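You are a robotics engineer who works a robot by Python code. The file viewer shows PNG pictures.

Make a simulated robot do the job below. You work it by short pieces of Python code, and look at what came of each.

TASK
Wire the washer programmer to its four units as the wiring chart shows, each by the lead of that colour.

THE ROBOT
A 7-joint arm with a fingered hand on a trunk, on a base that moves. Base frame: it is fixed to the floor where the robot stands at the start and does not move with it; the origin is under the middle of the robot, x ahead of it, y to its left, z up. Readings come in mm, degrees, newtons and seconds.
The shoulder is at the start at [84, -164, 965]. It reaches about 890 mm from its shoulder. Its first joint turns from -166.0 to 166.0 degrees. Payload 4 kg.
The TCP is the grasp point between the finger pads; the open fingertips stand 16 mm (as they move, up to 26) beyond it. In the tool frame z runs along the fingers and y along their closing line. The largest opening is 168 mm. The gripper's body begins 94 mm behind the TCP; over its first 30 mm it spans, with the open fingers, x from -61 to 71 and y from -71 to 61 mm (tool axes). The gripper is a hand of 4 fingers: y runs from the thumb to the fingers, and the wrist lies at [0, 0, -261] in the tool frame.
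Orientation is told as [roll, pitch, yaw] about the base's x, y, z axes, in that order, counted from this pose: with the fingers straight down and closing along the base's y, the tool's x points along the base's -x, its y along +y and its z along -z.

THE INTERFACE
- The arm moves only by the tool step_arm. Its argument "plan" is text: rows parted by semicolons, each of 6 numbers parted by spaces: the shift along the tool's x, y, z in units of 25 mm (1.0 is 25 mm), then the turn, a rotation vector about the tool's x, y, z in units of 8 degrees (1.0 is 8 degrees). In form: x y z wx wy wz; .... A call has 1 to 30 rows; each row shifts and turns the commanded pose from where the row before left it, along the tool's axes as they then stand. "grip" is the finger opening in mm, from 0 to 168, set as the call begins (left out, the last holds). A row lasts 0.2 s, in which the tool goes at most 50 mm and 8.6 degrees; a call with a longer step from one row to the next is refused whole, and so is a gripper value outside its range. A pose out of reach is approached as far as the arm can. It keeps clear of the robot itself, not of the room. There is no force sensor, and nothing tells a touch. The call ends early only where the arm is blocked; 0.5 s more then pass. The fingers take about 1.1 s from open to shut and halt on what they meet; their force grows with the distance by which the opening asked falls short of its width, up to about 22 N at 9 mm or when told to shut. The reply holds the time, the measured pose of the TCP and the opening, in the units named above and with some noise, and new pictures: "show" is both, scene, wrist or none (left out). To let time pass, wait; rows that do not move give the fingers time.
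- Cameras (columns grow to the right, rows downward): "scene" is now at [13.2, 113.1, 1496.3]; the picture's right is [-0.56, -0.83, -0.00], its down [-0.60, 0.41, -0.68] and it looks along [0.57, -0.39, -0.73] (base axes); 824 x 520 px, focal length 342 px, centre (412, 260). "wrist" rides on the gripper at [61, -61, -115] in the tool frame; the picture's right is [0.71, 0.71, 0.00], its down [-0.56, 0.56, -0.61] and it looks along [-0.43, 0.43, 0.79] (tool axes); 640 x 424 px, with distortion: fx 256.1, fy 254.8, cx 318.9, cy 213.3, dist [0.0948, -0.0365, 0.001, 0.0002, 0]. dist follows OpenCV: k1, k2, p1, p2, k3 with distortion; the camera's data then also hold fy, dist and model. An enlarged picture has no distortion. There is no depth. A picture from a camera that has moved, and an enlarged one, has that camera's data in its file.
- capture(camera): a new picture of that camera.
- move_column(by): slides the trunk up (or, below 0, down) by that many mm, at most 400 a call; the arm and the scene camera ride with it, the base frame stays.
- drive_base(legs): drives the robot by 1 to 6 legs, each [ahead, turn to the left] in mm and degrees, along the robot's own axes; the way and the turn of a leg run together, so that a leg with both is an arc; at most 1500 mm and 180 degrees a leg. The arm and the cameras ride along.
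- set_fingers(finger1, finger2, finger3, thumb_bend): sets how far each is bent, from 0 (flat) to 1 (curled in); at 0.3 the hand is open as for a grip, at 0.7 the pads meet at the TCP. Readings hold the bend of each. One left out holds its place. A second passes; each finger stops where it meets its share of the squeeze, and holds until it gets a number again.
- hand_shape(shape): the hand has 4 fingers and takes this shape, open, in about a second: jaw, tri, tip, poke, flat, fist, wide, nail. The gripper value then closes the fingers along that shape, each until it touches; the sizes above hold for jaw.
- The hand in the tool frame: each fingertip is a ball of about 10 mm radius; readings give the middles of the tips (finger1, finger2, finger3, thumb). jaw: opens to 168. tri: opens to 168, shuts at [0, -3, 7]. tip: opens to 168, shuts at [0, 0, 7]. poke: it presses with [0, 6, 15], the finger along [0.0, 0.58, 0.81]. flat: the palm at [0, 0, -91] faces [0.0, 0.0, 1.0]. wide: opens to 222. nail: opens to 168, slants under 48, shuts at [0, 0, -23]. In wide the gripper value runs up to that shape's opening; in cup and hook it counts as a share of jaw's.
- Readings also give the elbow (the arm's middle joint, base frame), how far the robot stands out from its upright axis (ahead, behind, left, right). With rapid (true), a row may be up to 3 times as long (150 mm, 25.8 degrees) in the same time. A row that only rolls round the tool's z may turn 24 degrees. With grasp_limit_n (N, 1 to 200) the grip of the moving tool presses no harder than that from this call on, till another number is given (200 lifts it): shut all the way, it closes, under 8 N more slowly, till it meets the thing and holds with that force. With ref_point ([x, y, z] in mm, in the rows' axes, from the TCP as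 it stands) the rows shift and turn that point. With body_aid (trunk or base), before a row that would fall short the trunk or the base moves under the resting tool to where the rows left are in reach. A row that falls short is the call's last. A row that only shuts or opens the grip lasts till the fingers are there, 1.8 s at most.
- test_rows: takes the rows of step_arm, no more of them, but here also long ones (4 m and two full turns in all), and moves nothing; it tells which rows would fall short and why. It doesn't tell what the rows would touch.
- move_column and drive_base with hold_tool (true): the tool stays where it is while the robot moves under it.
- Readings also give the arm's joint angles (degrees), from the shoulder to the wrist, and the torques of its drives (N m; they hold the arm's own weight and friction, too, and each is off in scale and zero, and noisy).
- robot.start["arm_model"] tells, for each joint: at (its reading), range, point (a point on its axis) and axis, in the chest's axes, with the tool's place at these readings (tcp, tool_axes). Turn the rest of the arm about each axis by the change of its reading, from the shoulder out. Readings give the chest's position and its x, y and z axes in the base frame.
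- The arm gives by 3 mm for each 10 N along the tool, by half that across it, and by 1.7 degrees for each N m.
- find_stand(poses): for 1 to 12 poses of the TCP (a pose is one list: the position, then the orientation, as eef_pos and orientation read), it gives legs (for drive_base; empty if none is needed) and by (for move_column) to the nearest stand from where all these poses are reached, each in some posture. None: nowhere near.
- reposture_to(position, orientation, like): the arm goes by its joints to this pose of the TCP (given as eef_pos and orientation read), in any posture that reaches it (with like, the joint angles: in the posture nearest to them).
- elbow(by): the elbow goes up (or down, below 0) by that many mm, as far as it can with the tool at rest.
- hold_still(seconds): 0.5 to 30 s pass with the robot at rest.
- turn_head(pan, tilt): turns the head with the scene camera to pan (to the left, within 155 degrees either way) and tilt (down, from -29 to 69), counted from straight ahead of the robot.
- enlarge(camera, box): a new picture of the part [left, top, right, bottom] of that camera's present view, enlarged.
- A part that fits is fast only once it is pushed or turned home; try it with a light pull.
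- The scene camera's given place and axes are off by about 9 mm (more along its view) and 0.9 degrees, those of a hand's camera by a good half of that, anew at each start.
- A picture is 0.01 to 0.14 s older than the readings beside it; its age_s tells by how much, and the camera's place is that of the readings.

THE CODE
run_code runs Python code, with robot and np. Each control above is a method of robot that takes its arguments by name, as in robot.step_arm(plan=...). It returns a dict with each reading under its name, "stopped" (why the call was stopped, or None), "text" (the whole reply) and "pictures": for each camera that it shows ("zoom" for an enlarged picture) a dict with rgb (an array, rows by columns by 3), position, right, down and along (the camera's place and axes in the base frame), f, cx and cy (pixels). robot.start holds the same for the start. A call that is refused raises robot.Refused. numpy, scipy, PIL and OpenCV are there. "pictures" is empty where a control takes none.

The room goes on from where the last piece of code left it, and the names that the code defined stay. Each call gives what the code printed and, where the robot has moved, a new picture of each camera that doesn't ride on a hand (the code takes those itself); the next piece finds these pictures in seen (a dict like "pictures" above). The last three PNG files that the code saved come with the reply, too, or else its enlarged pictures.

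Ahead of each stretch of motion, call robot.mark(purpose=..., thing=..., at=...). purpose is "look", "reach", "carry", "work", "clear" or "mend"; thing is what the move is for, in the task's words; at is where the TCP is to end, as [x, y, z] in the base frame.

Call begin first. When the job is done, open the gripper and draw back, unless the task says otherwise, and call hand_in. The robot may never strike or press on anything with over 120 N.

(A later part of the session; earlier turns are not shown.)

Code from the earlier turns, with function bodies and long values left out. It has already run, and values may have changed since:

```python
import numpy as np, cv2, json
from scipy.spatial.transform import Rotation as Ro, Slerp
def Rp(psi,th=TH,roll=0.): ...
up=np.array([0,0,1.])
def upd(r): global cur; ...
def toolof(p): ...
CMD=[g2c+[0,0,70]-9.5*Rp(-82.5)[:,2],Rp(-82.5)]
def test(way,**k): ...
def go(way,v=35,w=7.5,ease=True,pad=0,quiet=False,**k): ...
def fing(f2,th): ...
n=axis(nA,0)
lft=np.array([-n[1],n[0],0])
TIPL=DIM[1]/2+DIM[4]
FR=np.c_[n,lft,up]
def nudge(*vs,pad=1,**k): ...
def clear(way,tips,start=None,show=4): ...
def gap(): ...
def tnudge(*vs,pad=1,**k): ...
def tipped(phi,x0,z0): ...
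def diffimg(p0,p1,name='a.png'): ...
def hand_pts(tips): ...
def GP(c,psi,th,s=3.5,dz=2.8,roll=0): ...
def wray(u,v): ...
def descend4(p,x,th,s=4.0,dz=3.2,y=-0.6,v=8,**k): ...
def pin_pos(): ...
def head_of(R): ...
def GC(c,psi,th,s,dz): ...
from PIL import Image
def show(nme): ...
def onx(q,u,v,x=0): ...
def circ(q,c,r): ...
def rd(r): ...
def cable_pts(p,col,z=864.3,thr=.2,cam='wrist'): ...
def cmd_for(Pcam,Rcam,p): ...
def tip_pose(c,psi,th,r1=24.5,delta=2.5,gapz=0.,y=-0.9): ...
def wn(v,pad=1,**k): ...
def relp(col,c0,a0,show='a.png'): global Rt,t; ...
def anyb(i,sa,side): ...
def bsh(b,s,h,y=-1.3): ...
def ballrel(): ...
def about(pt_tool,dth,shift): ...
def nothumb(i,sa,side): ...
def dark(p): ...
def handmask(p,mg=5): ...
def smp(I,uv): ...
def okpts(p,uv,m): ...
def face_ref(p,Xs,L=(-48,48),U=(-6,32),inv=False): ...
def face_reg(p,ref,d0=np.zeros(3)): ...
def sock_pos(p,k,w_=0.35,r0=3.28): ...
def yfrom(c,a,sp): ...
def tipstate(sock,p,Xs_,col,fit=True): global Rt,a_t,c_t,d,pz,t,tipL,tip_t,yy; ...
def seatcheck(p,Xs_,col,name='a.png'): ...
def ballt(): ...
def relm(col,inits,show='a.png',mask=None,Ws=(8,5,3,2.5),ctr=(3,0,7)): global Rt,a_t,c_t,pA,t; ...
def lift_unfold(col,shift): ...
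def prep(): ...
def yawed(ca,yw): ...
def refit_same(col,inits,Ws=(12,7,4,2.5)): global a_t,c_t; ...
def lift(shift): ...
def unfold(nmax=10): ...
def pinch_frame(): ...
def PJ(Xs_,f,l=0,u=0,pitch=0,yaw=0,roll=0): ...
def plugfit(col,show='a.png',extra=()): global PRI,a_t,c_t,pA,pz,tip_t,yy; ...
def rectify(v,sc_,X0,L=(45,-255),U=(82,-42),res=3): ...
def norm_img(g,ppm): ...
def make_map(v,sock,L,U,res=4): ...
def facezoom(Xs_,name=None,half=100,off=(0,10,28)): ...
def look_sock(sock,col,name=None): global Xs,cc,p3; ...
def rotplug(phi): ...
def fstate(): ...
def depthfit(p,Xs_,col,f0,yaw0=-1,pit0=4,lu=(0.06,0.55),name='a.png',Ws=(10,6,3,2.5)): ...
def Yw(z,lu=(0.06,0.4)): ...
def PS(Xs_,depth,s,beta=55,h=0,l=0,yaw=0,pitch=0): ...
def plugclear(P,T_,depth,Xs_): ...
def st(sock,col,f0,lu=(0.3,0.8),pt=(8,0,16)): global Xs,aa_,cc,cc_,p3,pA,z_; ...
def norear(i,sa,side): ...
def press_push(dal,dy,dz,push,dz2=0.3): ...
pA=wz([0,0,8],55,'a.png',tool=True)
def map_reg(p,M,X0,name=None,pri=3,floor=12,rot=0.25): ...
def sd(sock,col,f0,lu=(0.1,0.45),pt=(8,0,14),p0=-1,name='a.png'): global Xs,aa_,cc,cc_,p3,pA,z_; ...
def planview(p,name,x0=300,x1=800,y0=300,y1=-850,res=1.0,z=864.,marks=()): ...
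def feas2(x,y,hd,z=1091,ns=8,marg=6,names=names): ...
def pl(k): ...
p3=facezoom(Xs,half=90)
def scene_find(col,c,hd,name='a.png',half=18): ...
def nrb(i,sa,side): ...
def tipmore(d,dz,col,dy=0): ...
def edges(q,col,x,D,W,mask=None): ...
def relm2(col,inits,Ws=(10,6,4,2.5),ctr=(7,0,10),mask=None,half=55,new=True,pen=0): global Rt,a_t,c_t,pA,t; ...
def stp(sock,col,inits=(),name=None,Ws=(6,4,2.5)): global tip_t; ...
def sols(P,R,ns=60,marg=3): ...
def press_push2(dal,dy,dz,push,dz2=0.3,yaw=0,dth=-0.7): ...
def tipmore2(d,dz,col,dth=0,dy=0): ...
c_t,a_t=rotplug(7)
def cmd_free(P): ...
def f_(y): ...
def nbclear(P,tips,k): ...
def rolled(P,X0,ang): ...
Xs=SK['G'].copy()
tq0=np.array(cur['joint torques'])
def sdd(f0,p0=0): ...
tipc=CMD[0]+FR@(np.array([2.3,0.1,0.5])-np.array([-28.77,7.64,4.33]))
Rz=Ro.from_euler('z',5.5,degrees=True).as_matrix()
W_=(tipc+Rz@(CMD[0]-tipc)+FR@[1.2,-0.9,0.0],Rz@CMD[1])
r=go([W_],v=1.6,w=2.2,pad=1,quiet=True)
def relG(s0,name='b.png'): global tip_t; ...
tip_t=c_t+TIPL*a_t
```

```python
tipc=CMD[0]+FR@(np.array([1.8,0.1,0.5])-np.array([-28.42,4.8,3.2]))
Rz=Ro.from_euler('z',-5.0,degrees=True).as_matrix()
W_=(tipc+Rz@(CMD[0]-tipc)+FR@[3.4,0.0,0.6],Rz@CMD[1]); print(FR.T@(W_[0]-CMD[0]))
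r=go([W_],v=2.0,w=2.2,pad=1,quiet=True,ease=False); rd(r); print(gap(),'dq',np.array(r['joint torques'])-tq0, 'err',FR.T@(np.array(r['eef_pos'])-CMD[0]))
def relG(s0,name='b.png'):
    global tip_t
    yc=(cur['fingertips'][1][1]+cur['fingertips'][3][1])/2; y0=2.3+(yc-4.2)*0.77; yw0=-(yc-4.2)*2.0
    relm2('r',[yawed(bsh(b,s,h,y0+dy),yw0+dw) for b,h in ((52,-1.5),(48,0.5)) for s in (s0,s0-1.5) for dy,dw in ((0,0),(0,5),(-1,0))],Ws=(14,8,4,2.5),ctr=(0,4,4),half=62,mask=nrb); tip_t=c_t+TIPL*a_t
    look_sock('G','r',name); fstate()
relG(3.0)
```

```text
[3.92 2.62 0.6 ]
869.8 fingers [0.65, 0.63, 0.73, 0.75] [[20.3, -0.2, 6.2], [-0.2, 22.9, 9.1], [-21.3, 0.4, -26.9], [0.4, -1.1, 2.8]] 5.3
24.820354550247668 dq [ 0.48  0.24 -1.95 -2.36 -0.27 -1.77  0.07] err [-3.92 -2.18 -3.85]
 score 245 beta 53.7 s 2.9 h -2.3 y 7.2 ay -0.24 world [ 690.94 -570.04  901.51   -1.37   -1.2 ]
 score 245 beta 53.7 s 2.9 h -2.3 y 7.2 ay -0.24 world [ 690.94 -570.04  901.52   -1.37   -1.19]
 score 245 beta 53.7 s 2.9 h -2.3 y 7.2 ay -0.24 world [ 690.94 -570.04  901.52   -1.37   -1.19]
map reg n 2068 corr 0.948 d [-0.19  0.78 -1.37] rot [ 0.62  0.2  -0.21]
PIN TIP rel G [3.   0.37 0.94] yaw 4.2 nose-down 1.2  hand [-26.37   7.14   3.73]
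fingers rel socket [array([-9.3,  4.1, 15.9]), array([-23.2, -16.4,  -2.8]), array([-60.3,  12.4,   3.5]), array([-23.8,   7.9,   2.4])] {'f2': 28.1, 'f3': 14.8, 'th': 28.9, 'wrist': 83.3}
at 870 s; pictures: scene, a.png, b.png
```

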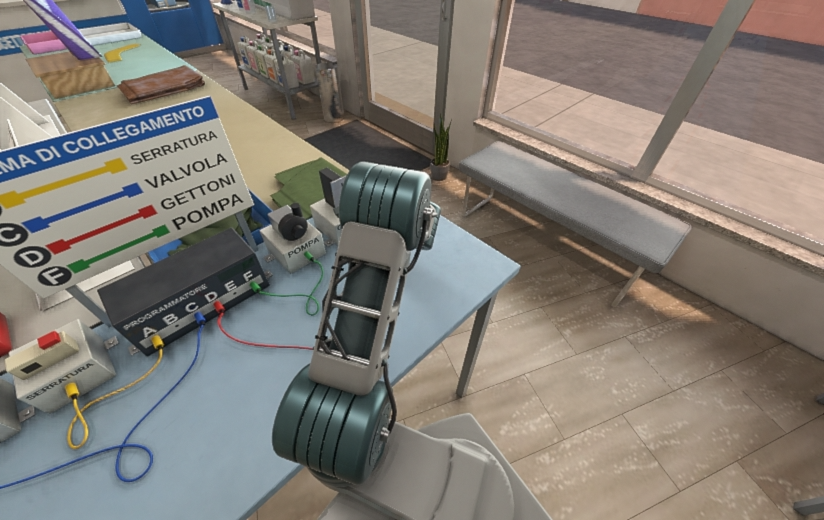

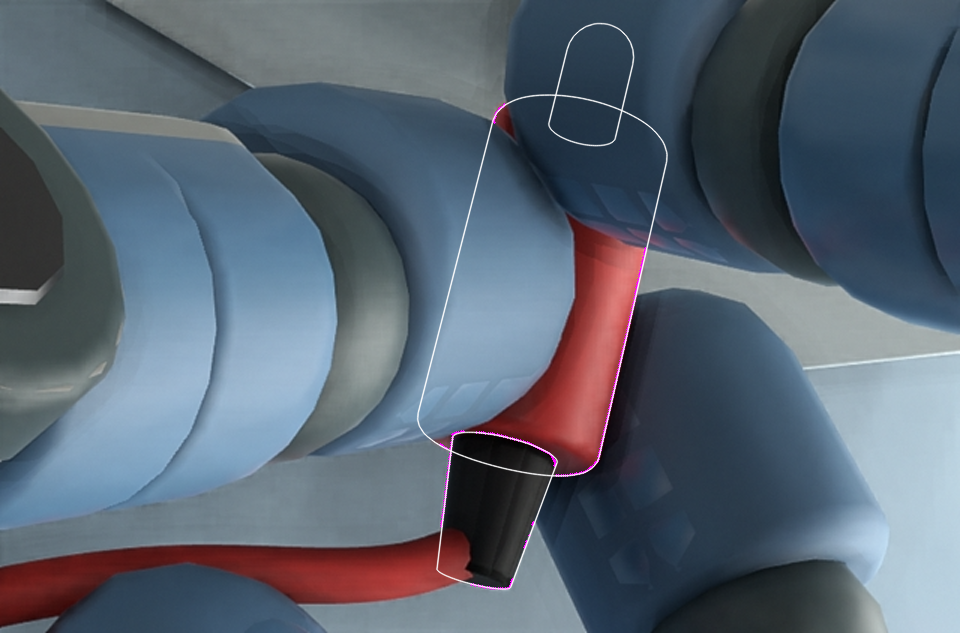

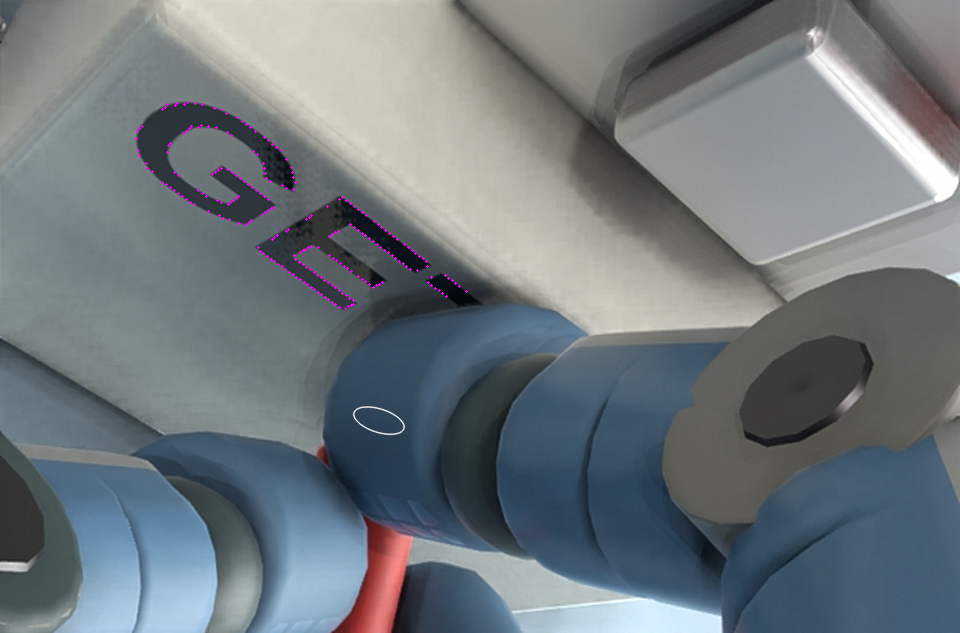

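```python
tipc=CMD[0]+FR@(np.array([3.0,0.1,0.5])-np.array([-26.37,7.14,3.73]))
Rz=Ro.from_euler('z',-3.0,degrees=True).as_matrix()
W_=(tipc+Rz@(CMD[0]-tipc)+FR@[3.3,0.0,0.1],Rz@CMD[1]); print(FR.T@(W_[0]-CMD[0]))
r=go([W_],v=2.0,w=2.2,pad=1,quiet=True,ease=False); rd(r); print(gap(),'dq',np.array(r['joint torques'])-tq0, 'err',FR.T@(np.array(r['eef_pos'])-CMD[0]))
relG(2.6)
```

```text
[3.71 1.53 0.1 ]
871.1 fingers [0.67, 0.66, 0.73, 0.71] [[17.3, 0.2, 6.0], [-0.3, 16.7, 7.2], [-21.3, 0.4, -25.9], [0.2, -8.0, 6.1]] 4.1
24.729536995261356 dq [-3.55 -2.67 -0.65 -1.05 -1.72 -0.88 -0.05] err [-4.35 -3.29 -1.95]
 score 236 beta 55.4 s 2.1 h -0.2 y 2.0 ay -0.13 world [ 693.99 -568.12  902.02  -10.69   -2.62]
 score 236 beta 55.4 s 2.1 h -0.2 y 1.9 ay -0.13 world [ 693.99 -568.11  902.04  -10.69   -2.61]
 score 236 beta 55.4 s 2.1 h -0.2 y 1.9 ay -0.13 world [ 693.99 -568.11  902.04  -10.69   -2.61]
map reg n 2135 corr 0.931 d [ 0.93 -0.81  1.22] rot [ 0.12 -0.02 -0.08]
PIN TIP rel G [ 4.88 -0.23 -0.32] yaw -5.1 nose-down 2.6  hand [-24.29   5.25   4.93]
fingers rel socket [array([-9.5,  1.4, 15. ]), array([-22.6, -12.1,  -0.2]), array([-57.1,  12.3,   3.8]), array([-17.7,  12.1,   1.6])] {'f2': 30.6, 'f3': 16.7, 'th': 31.3, 'wrist': 84.8}
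at 871 s; pictures: scene, a.png, b.png
```

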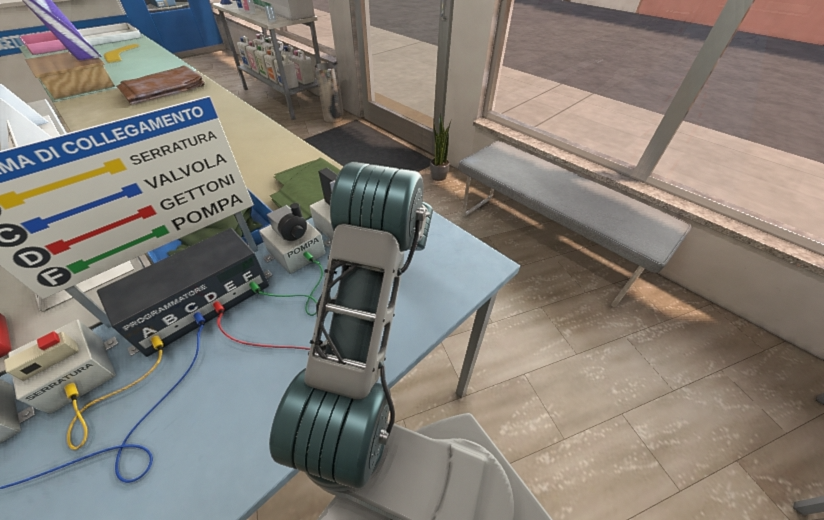

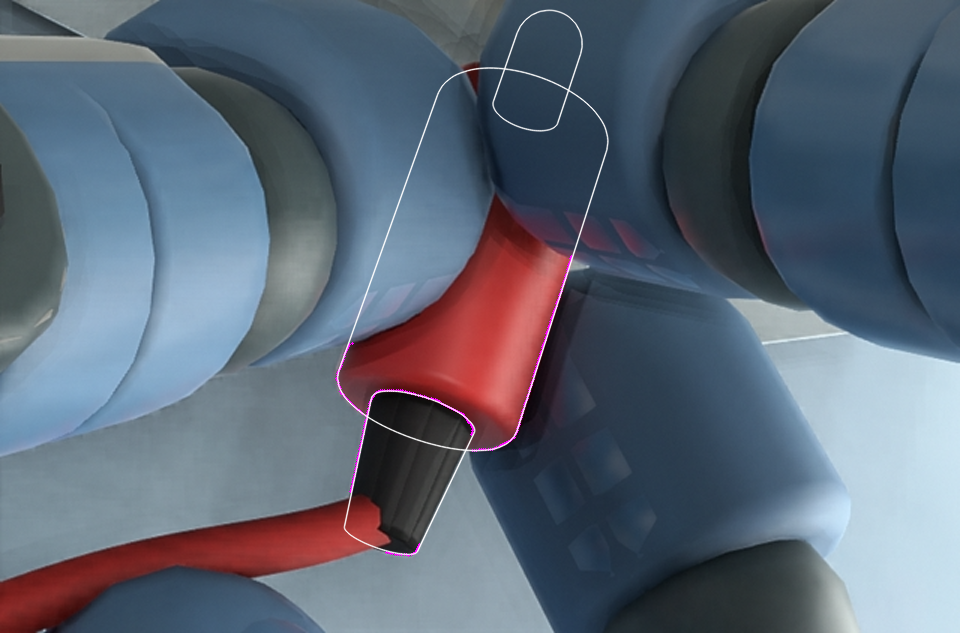

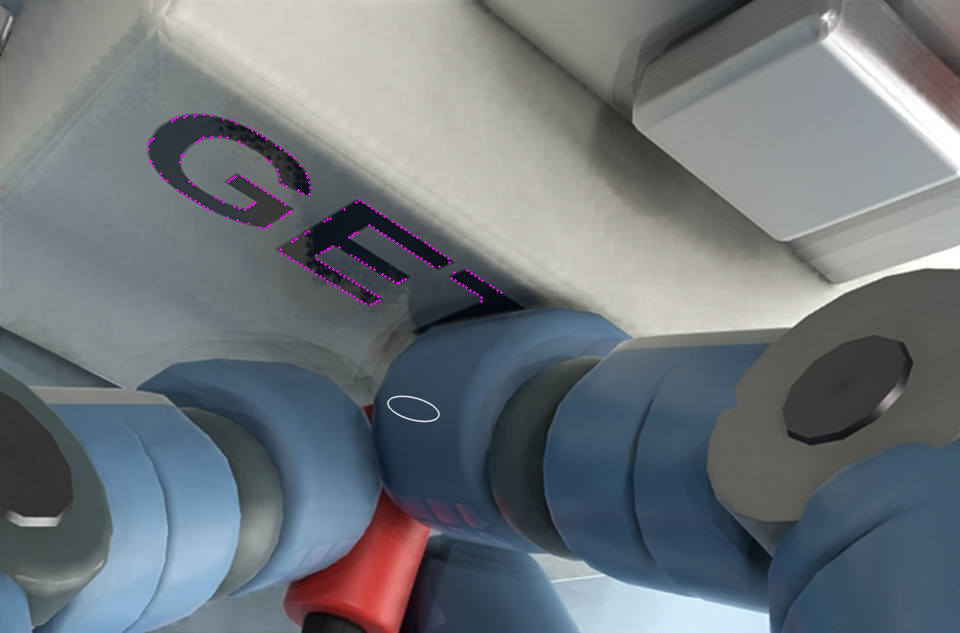

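```python
t,Rt=toolof(p3); p3_=p3; C0=CMD[0].copy(); R0c=CMD[1].copy()
r=nudge([-3.6,-2.2,0.0],pad=0)
r=upd(robot.set_fingers(finger2=0.638,thumb_bend=0.655)); rd(r)
free=np.array([-0.3,-2.0,-2.5]); loaded=np.array([-4.3,-3.9,-2.3])
def cmd_free(P): return (C0+(P[0]-t)+FR@(loaded-free),P[1]@Rt.T@R0c)
W1=cmd_free((t+FR@[-6,-1.0,1.0],Rt)); W2=cmd_free(PS(Xs,4.8,19.5,50,h=1.2,l=0.0))
print(FR.T@(W1[0]-CMD[0]),FR.T@(W2[0]-CMD[0]))
r=go([W1,W2],v=6,w=4.5,pad=0,quiet=True); r=upd(robot.set_fingers(finger1=0.63)); rd(r)
tq0=np.array(cur['joint torques'])
sd('G','r',4.8,lu=(0.1,0.45),p0=-2)
```

```text
t 871.8 None err [-1.1  -1.63 -4.15] tips [0.2, 19.7, 9.0] [0.6, -4.1, 3.4] dq [-0.45 -0.82 -0.74 -1.4  -0.77 -0.82 -0.03]
873.2 fingers [0.66, 0.63, 0.73, 0.64] [[18.8, -0.1, 6.2], [-0.1, 23.9, 6.6], [-21.0, -0.3, -25.4], [0.2, -24.3, 7.2]] 14.8
[-6.4 -0.7  1.2] [-18.4   -4.95   0.97]
875.8 fingers [0.63, 0.63, 0.73, 0.64] [[23.6, 0.0, 6.2], [-0.1, 23.9, 6.6], [-21.0, -0.3, -25.4], [0.0, -20.3, 6.8]] 16.0
map reg n 2701 corr 0.972 d [-0.6   0.02 -0.  ] rot [0.13 0.13 0.04]
fingers rel socket [array([-22.2,   0.5,  19.3]), array([-37.2, -23.4,   1. ]), array([-75.2,   0.8,   5.6]), array([-37. ,  20.8,   0.9])] {'f2': 31.1, 'f3': 20.1, 'th': 31.1, 'wrist': 89.7}
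score 275 depth 4.33 yaw 3.8 nose-down -2.6 [0.45 0.39] in tool [11.56  1.36 22.14] [ 0.68 -0.07  0.73] hand [-42.2    0.46   5.27]
dq [0. 0. 0. 0. 0. 0. 0.] err [-1.34 -2.31 -2.73]
at 876 s; pictures: scene, a.png
```

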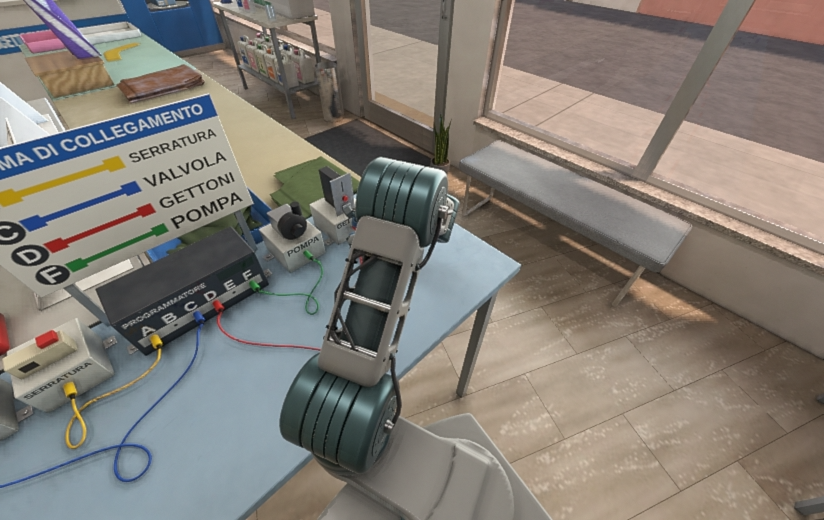

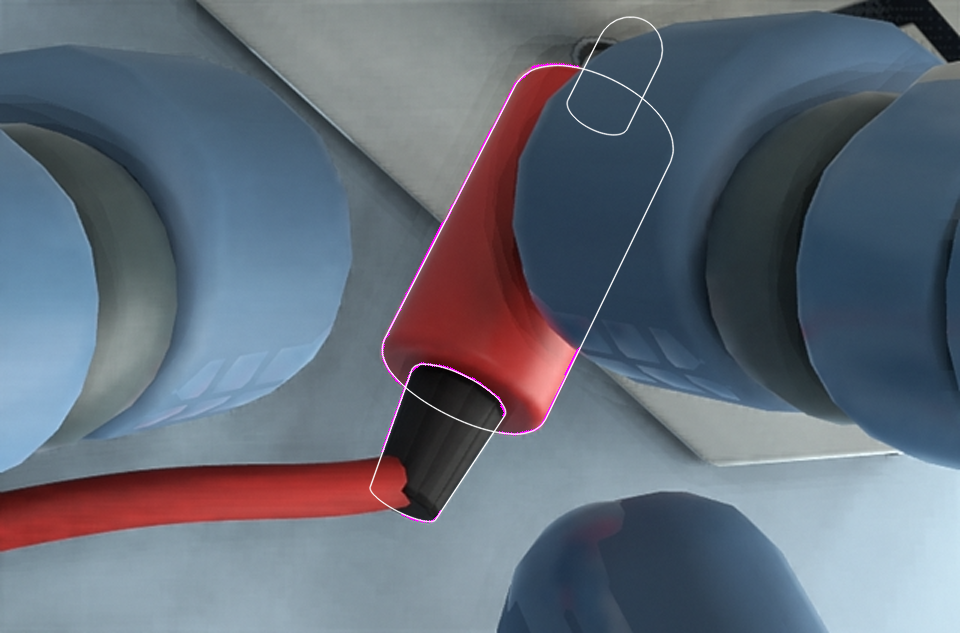

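```python
nudge((0.0,-2.4,-2.2),pad=1)
fing(0.712,0.708)
sd('G','r',4.3,lu=(0.4,0.7),p0=-2)
```

```text
t 876.3 None err [-3.26 -1.91 -4.53] tips [-0.1, 23.9, 6.6] [0.0, -20.3, 6.8] dq [-0.22  0.27 -0.31 -0.13 -0.14 -0.11 -0.01]
bend [0.63, 0.68, 0.73, 0.7] [ 0.1 12.3  7.7] [ 0.2 -8.9  7.9] dist 21.2 dq [-1.64 -1.29 -0.77 -0.21 -0.54 -0.32  0.03] None
map reg n 3000 corr 0.977 d [-0.33  0.26  0.49] rot [0.32 0.1  0.05]
fingers rel socket [array([-23.1,  -1.9,  16.4]), array([-37.2, -14.2,  -2.5]), array([-76. ,  -1.4,   2.7]), array([-36.9,   7. ,  -2.6])] {'f2': 28.7, 'f3': 17.7, 'th': 28.6, 'wrist': 87.4}
score 100 depth 7.35 yaw 4.3 nose-down -2.3 [-0.  0.] in tool [16.3  -0.74 23.26] [ 0.67 -0.08  0.73] hand [-43.08  -1.84   2.37]
dq [-1.64 -1.29 -0.77 -0.21 -0.54 -0.32  0.03] err [-3.47 -1.83 -4.33]
at 878 s; pictures: scene, a.png
```

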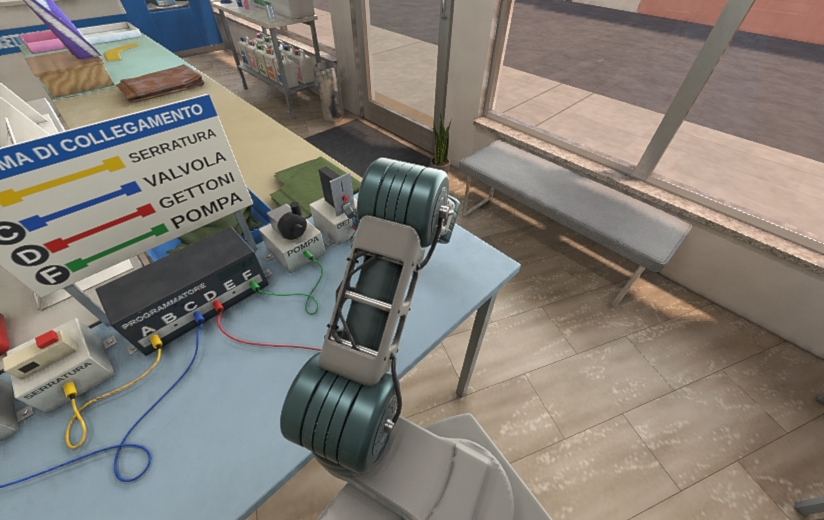

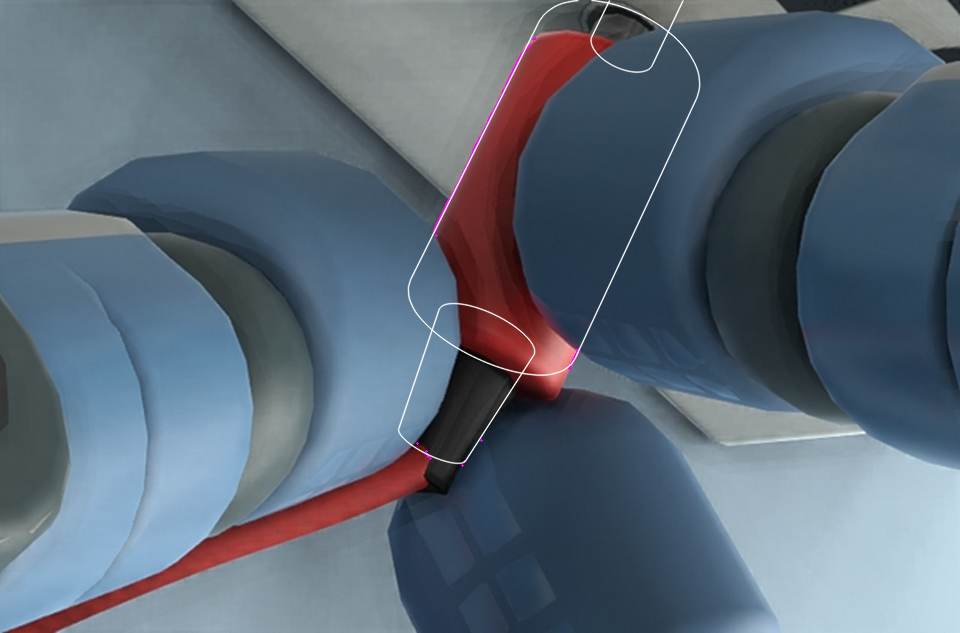

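```python
nudge((2.6,1.3,1.4),(3.2,1.0,1.0),(3.3,0.4,0.6),pad=1)
sd('G','r',6.5,lu=(0.4,0.7),p0=0)
```

```text
t 879.5 None err [-5.71 -2.75 -2.43] tips [0.2, 9.9, 6.2] [-0.2, -11.4, 8.2] dq [-4.57 -4.93 -1.46 -1.75 -2.27 -1.41 -0.05]
map reg n 2623 corr 0.953 d [ 0.84  0.91 -1.35] rot [ 0.26 -0.09  0.05]
fingers rel socket [array([-17. ,  -0.1,  19.4]), array([-32.3,  -9.9,   1.6]), array([-70. ,   0.5,   6.1]), array([-30.9,  11.4,   0. ])] {'f2': 30.4, 'f3': 19.8, 'th': 30.4, 'wrist': 89.8}
score 168 depth 7.93 yaw -2.1 nose-down 2.9 [-0.13 -0.  ] in tool [12.05 -1.17 19.7 ] [0.61 0.03 0.79] hand [-37.06   0.04   5.51]
dq [-4.57 -4.93 -1.46 -1.75 -2.27 -1.41 -0.05] err [-5.71 -2.75 -2.43]
at 879 s; pictures: scene, a.png
```

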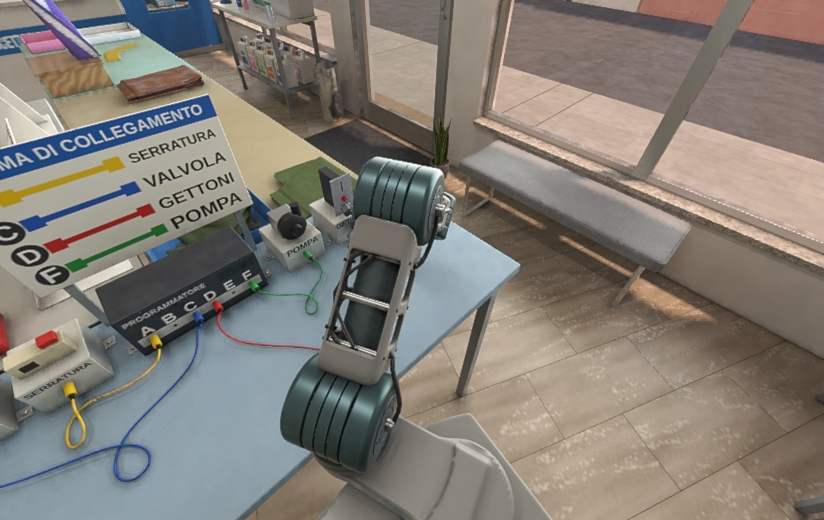

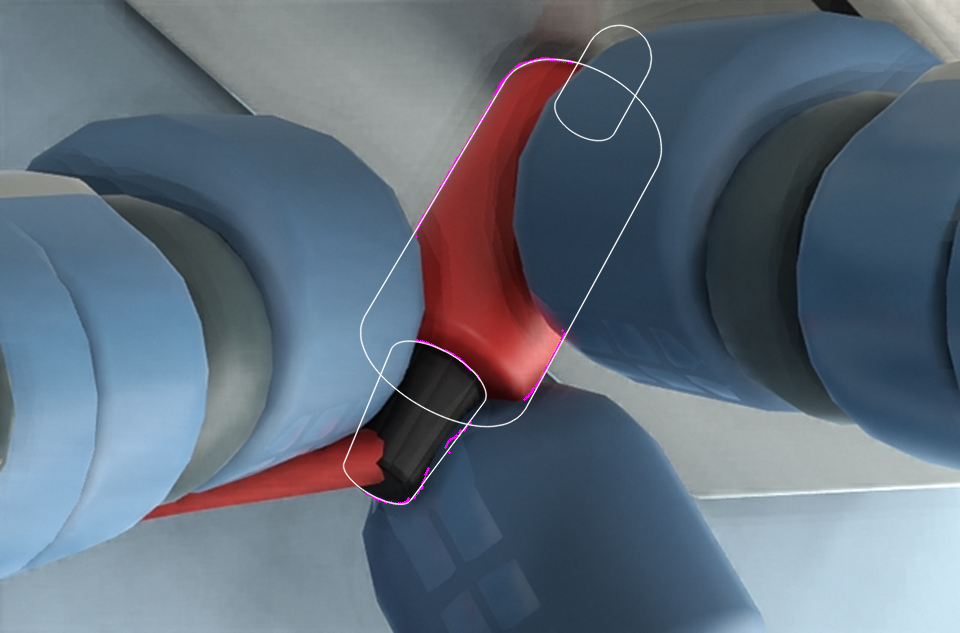

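```python
nudge((1.6,-0.6,-0.8),(1.9,-0.3,-0.5),pad=1)
sd('G','r',9.0,lu=(0.3,0.6),p0=0)
```

```text
t 880.2 None err [-7.55 -3.4  -2.43] tips [0.2, 9.9, 6.2] [-0.2, -11.2, 6.0] dq [-4.56 -5.45 -2.62 -2.97 -2.83 -2.24 -0.05]
map reg n 2619 corr 0.948 d [-1.09 -0.51  1.24] rot [0.24 0.13 0.09]
fingers rel socket [array([-15.5,  -1.2,  19.1]), array([-30.7, -11. ,   1.3]), array([-68.5,  -0.8,   5.9]), array([-31.1,  10.1,   1.2])] {'f2': 31.3, 'f3': 20.8, 'th': 31.4, 'wrist': 90.9}
score 155 depth 9.08 yaw 1.0 nose-down 3.1 [ 0.28 -0.01] in tool [12.02 -1.39 19.26] [ 0.61 -0.02  0.79] hand [-35.56  -1.14   5.24]
dq [-4.56 -5.45 -2.62 -2.97 -2.83 -2.24 -0.05] err [-7.55 -3.4  -2.43]
at 880 s; pictures: scene, a.png
```

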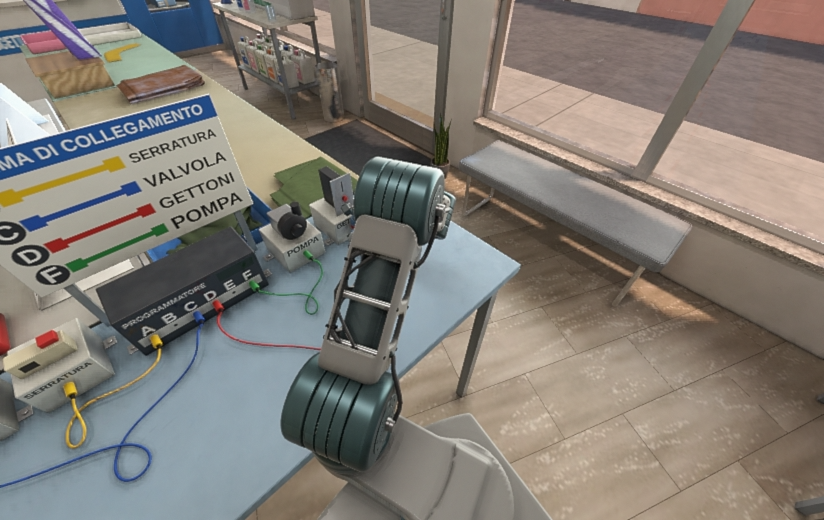

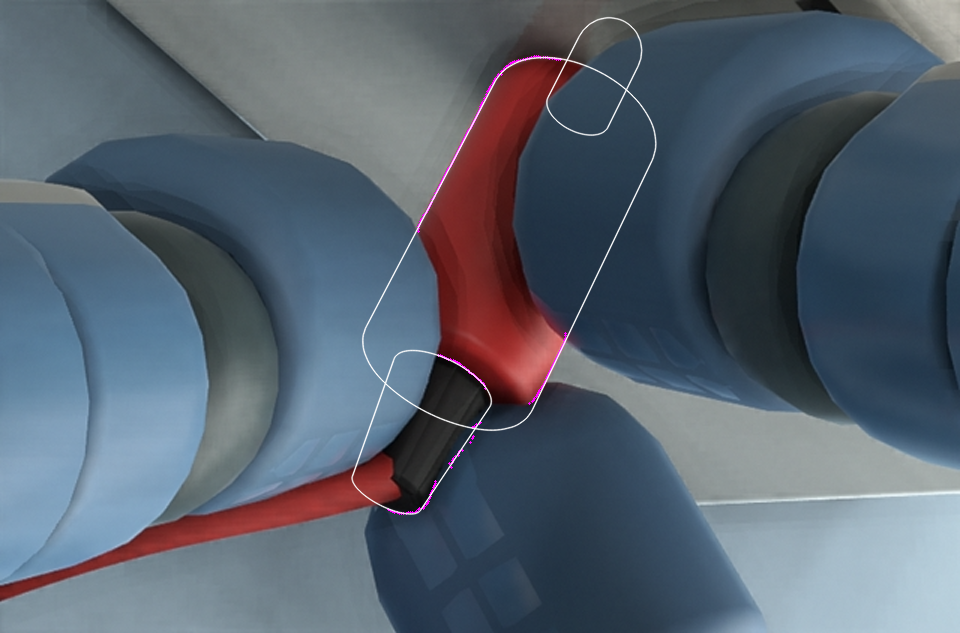

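```python
nudge((0.9,0.2,-0.9),(1.1,0.2,-0.6),pad=1)
sd('G','r',9.2,lu=(0.3,0.6),p0=0)
```

```text
t 881.0 None err [-10.26  -3.77  -3.73] tips [-0.6, 11.1, 7.2] [-0.1, -10.5, 9.9] dq [-4.13 -6.18 -2.09 -4.12 -2.48 -2.94  0.02]
map reg n 2606 corr 0.960 d [ 0.01 -0.26  0.06] rot [ 0.22 -0.05  0.02]
fingers rel socket [array([-16.1,   0.3,  17.2]), array([-31.2, -10.7,  -1.8]), array([-69.2,   0.7,   4.1]), array([-28.8,  10.9,  -3.1])] {'f2': 29.5, 'f3': 19.0, 'th': 29.6, 'wrist': 89.3}
score 156 depth 9.77 yaw 0.9 nose-down -1.8 [ 0.05 -0.  ] in tool [12.89  0.33 20.28] [ 0.68 -0.02  0.74] hand [-36.23   0.35   3.39]
dq [-4.13 -6.18 -2.09 -4.12 -2.48 -2.94  0.02] err [-10.26  -3.77  -3.73]
at 881 s; pictures: scene, a.png
```

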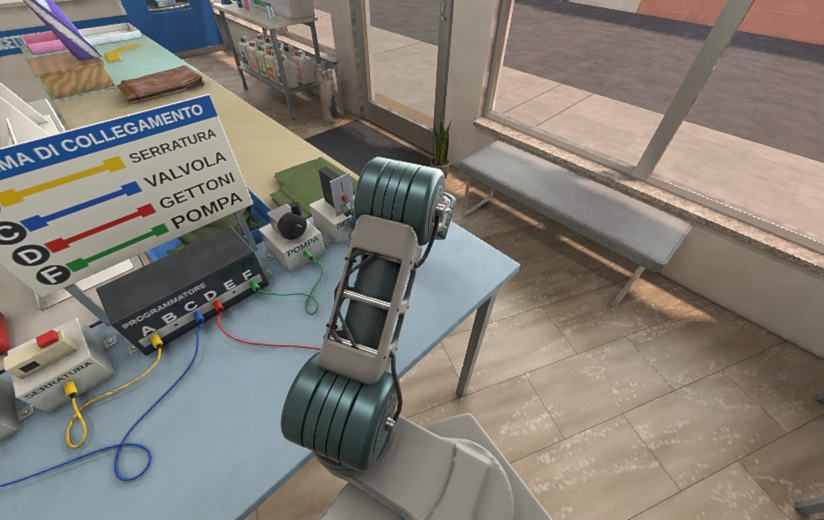

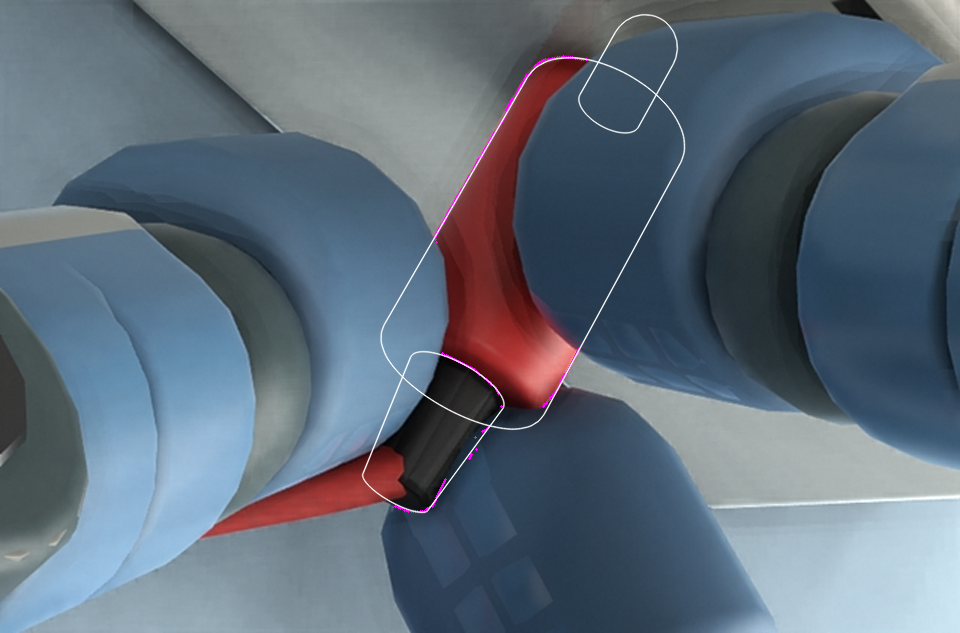

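```python
nudge((-4.2,-0.5,-0.1),(-4.2,-0.5,-0.1),(-4.0,-0.3,0),pad=1)
sd('G','r',9.2,lu=(0.3,0.6),p0=0)
```

```text
t 882.3 None err [ 1.16 -1.66 -4.43] tips [-0.6, 9.6, 6.7] [0.3, -12.2, 7.1] dq [-1.2   0.21  0.1   1.55 -0.05  0.81  0.  ]
map reg n 2619 corr 0.955 d [ 0.7  -0.01 -1.02] rot [0.3  0.11 0.01]
fingers rel socket [array([-16.8,   0. ,  16.7]), array([-32. ,  -9.6,  -2. ]), array([-69.7,   0.3,   3.1]), array([-31.1,  12.2,  -1.7])] {'f2': 28.0, 'f3': 16.9, 'th': 27.9, 'wrist': 86.6}
score 169 depth 9.52 yaw -2.0 nose-down -1.0 [-0.15 -0.  ] in tool [13.6  -0.93 19.99] [0.66 0.03 0.75] hand [-36.74  -0.01   2.71]
dq [-1.2   0.21  0.1   1.55 -0.05  0.81  0.  ] err [ 1.16 -1.66 -4.43]
at 882 s; pictures: scene, a.png
```

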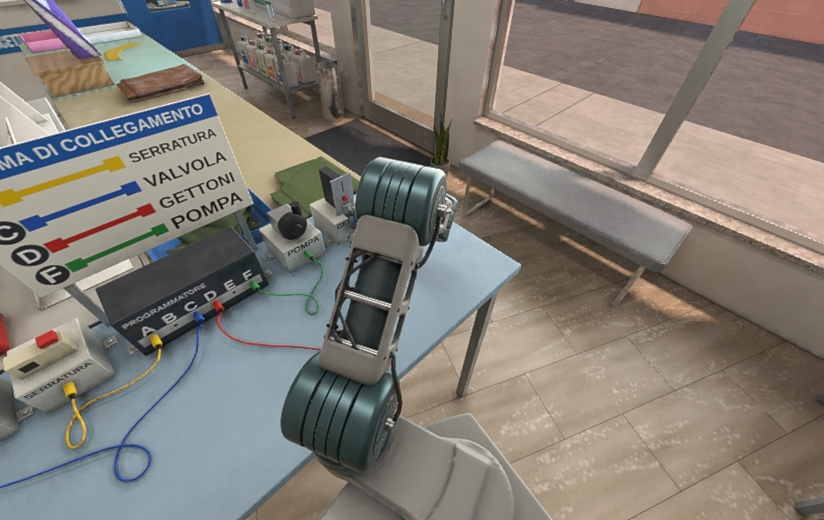

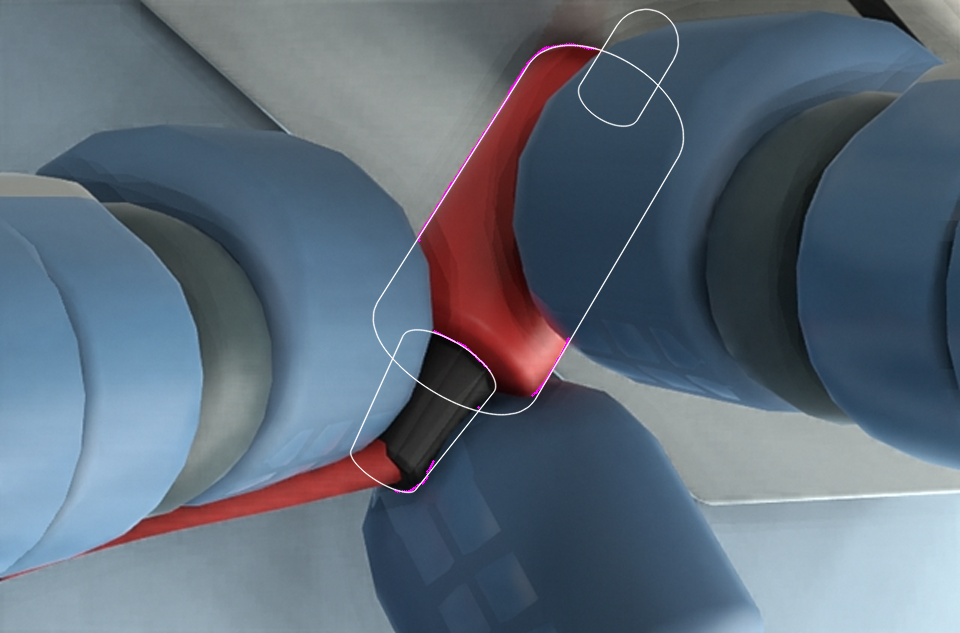

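```python
robot.mark(purpose='clear',thing='red lead plug in the GETTONI socket',at=[430.,-560.,1060.])
r=upd(robot.set_fingers(finger1=0.60,finger2=0.60,thumb_bend=0.60)); rd(r)
sd('G','r',9.2,lu=(0.3,0.6),p0=0)
w=robot.capture(camera='wrist')['pictures']['wrist']; Image.fromarray(np.asarray(w['rgb']).astype(np.uint8)).resize((1280,848)).save('b.png')
```

```text
883.6 fingers [0.6, 0.62, 0.73, 0.6] [[30.7, 0.1, 7.2], [-0.1, 26.9, 6.3], [-21.0, -0.3, -25.4], [-0.1, -30.9, 6.5]] 28.5
map reg n 2481 corr 0.964 d [-1.67  0.28 -0.47] rot [ 0.3  -0.04  0.2 ]
fingers rel socket [array([-13.8,   0.7,  21.6]), array([-34.4, -26.1,  -1.3]), array([-72.2,   1. ,   3.2]), array([-34.4,  31.7,  -1.5])] {'f2': 27.6, 'f3': 16.7, 'th': 27.5, 'wrist': 86.5}
score 292 depth 8.93 yaw -2.2 nose-down -0.5 [-0.02  0.37] in tool [15.21 -0.33 21.09] [0.65 0.04 0.76] hand [-39.21   0.76   2.81]
dq [-0.13 -0.11 -0.2  -0.18 -0.01 -0.04 -0.01] err [-0.81 -1.05 -3.73]
at 884 s; pictures: scene, a.png, b.png
```

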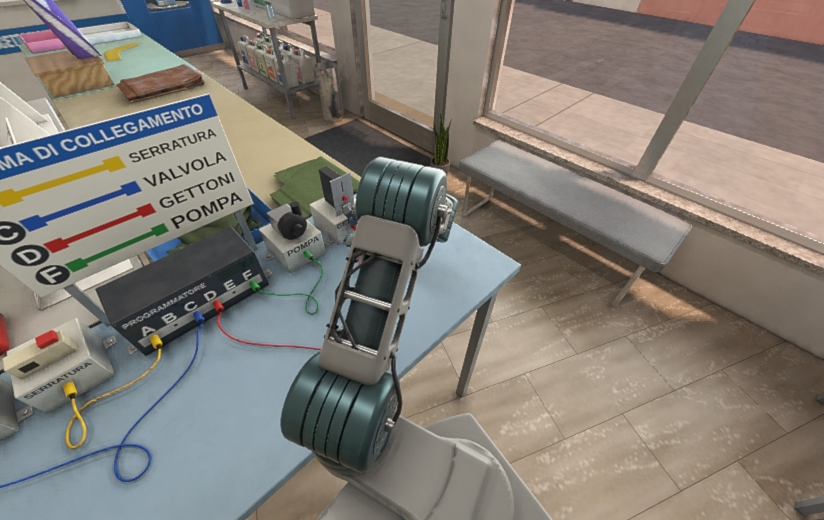

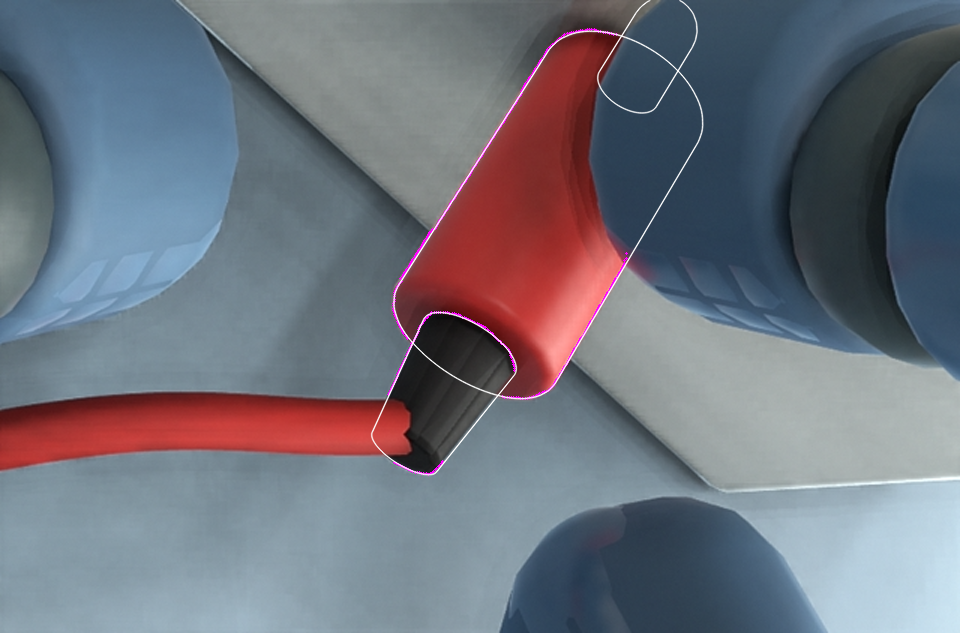

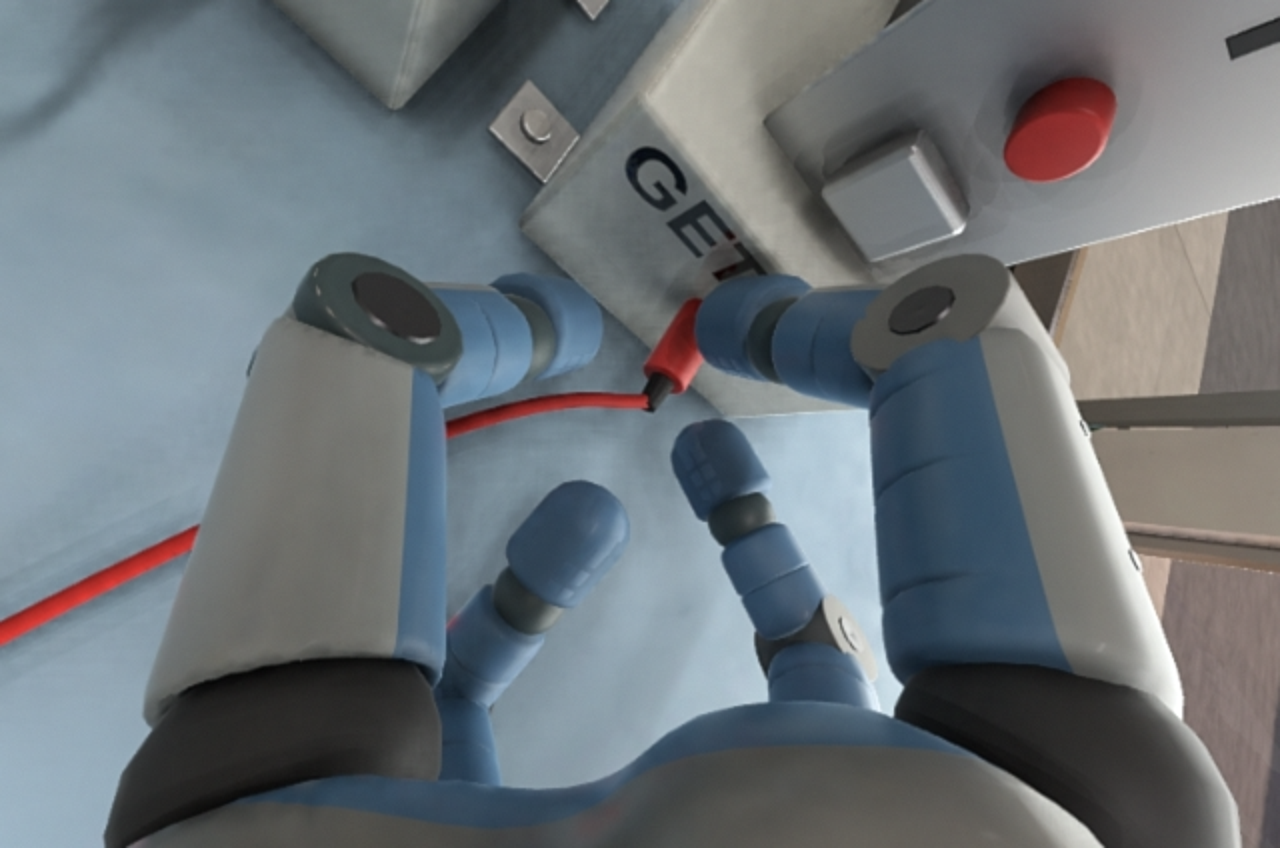

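```python
print(CMD[0], n, up, lft)
way=[(CMD[0]-28*n+26*up,CMD[1]),(np.array([570.,-570,990]),Rp(-12,36)),(np.array([430.,-560,1060.]),Rp(-25,20))]
print(test(way))
print(clear(way,(30,27,-1,31)))
```

```text
[ 672.21 -564.54  907.03] [ 1.  -0.1  0. ] [0. 0. 1.] [0.1 1.  0. ]
10 rows: every row is in reach
fingertips at the last pose, as now bent (base frame): [[459.0, -574.0, 1063.0], [420.0, -585.0, 1053.0], [404.0, -548.0, 1076.0], [446.0, -533.0, 1052.0]]
None
clear: [(9.2, 'G', 'f1tip', 0.02), (16.2, 'G', 'f1', 0.02), (25.8, 'coin', 'f1tip', 0.02), (30.0, 'coin', 'f1', 0.02)]
None
at 884 s; pictures: scene
```

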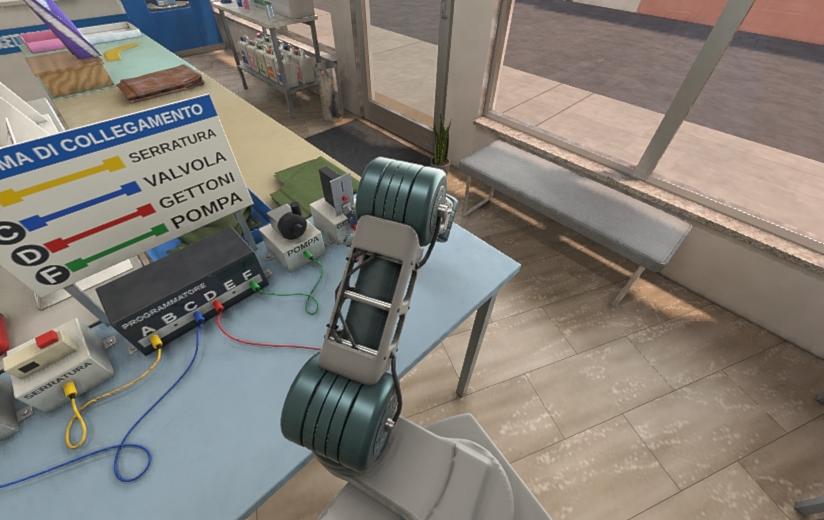

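```python
robot.mark(purpose='clear',thing='red lead at GETTONI',at=[430,-560,1060])
r=go(way[:2],v=35,w=8,show='wrist')
rd(r)
from PIL import Image
Image.fromarray(r['pictures']['wrist']['rgb']).resize((1280,848),Image.LANCZOS).save('w_back.png')
```

```text
t 885.7 err [-1.4  0.1 -1.1] [ 0.04  0.2  -0.2 ] q [-27.7, 88.6, 18.9, 106.0, -37.9, 31.4, 52.9] 
 bend [0.6, 0.6, 0.73, 0.6] tips [-0.1, 29.3, 7.2] [-0.1, -30.9, 6.5] chest z 1089.0
885.7 fingers [0.6, 0.6, 0.73, 0.6] [[30.7, 0.1, 7.2], [-0.1, 29.3, 7.2], [-21.0, -0.3, -25.4], [-0.1, -30.9, 6.5]] 28.5
at 886 s; pictures: scene, w_back.png
```

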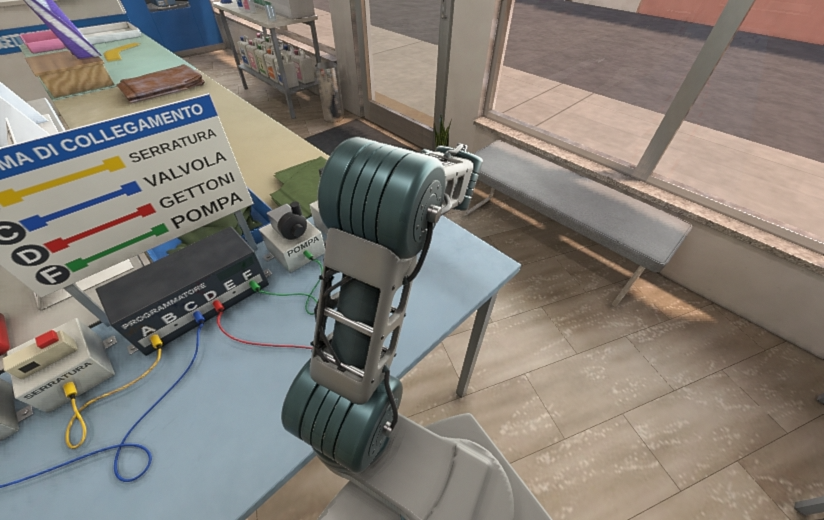

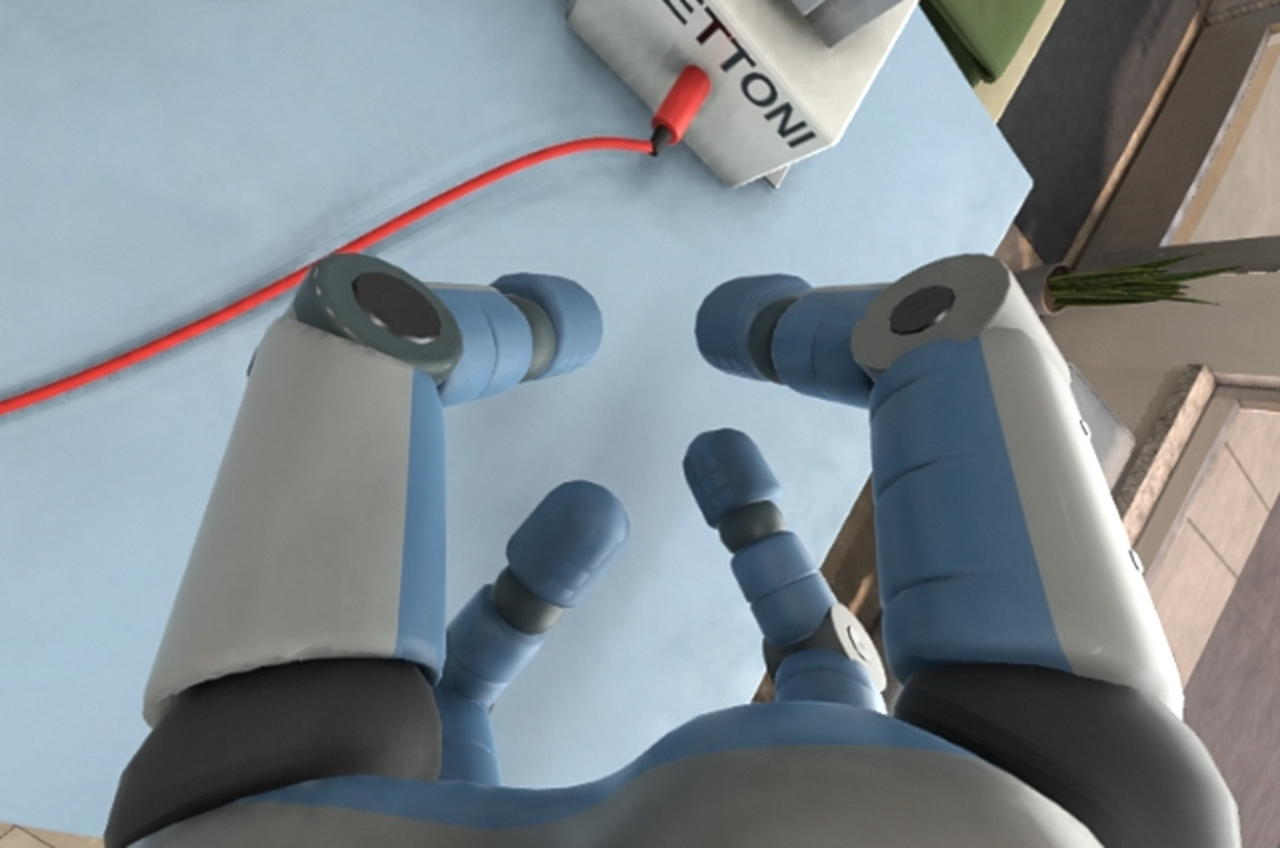

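```python
r=go(way[2:],v=35,w=8,grip=160,show='wrist')
rd(r)
Image.fromarray(r['pictures']['wrist']['rgb']).resize((1280,848),Image.LANCZOS).save('w_back2.png')
```

```text
t 887.3 err [ 2.5  2.1 -1.5] [ 0.26  0.32 -0.57] q [-23.1, 94.6, 1.4, 105.7, -34.6, 58.6, 60.5] 
 bend [0.73, 0.73, 0.73, 0.7] tips [0.4, 21.2, -26.7] [0.2, 0.0, 6.9] chest z 1089.0
887.3 poke [0.73, 0.73, 0.73, 0.7] [[21.4, 0.3, -25.9], [0.4, 21.2, -26.7], [-21.0, -0.3, -25.4], [0.2, 0.0, 6.9]] 0.0
at 887 s; pictures: scene, w_back2.png
```

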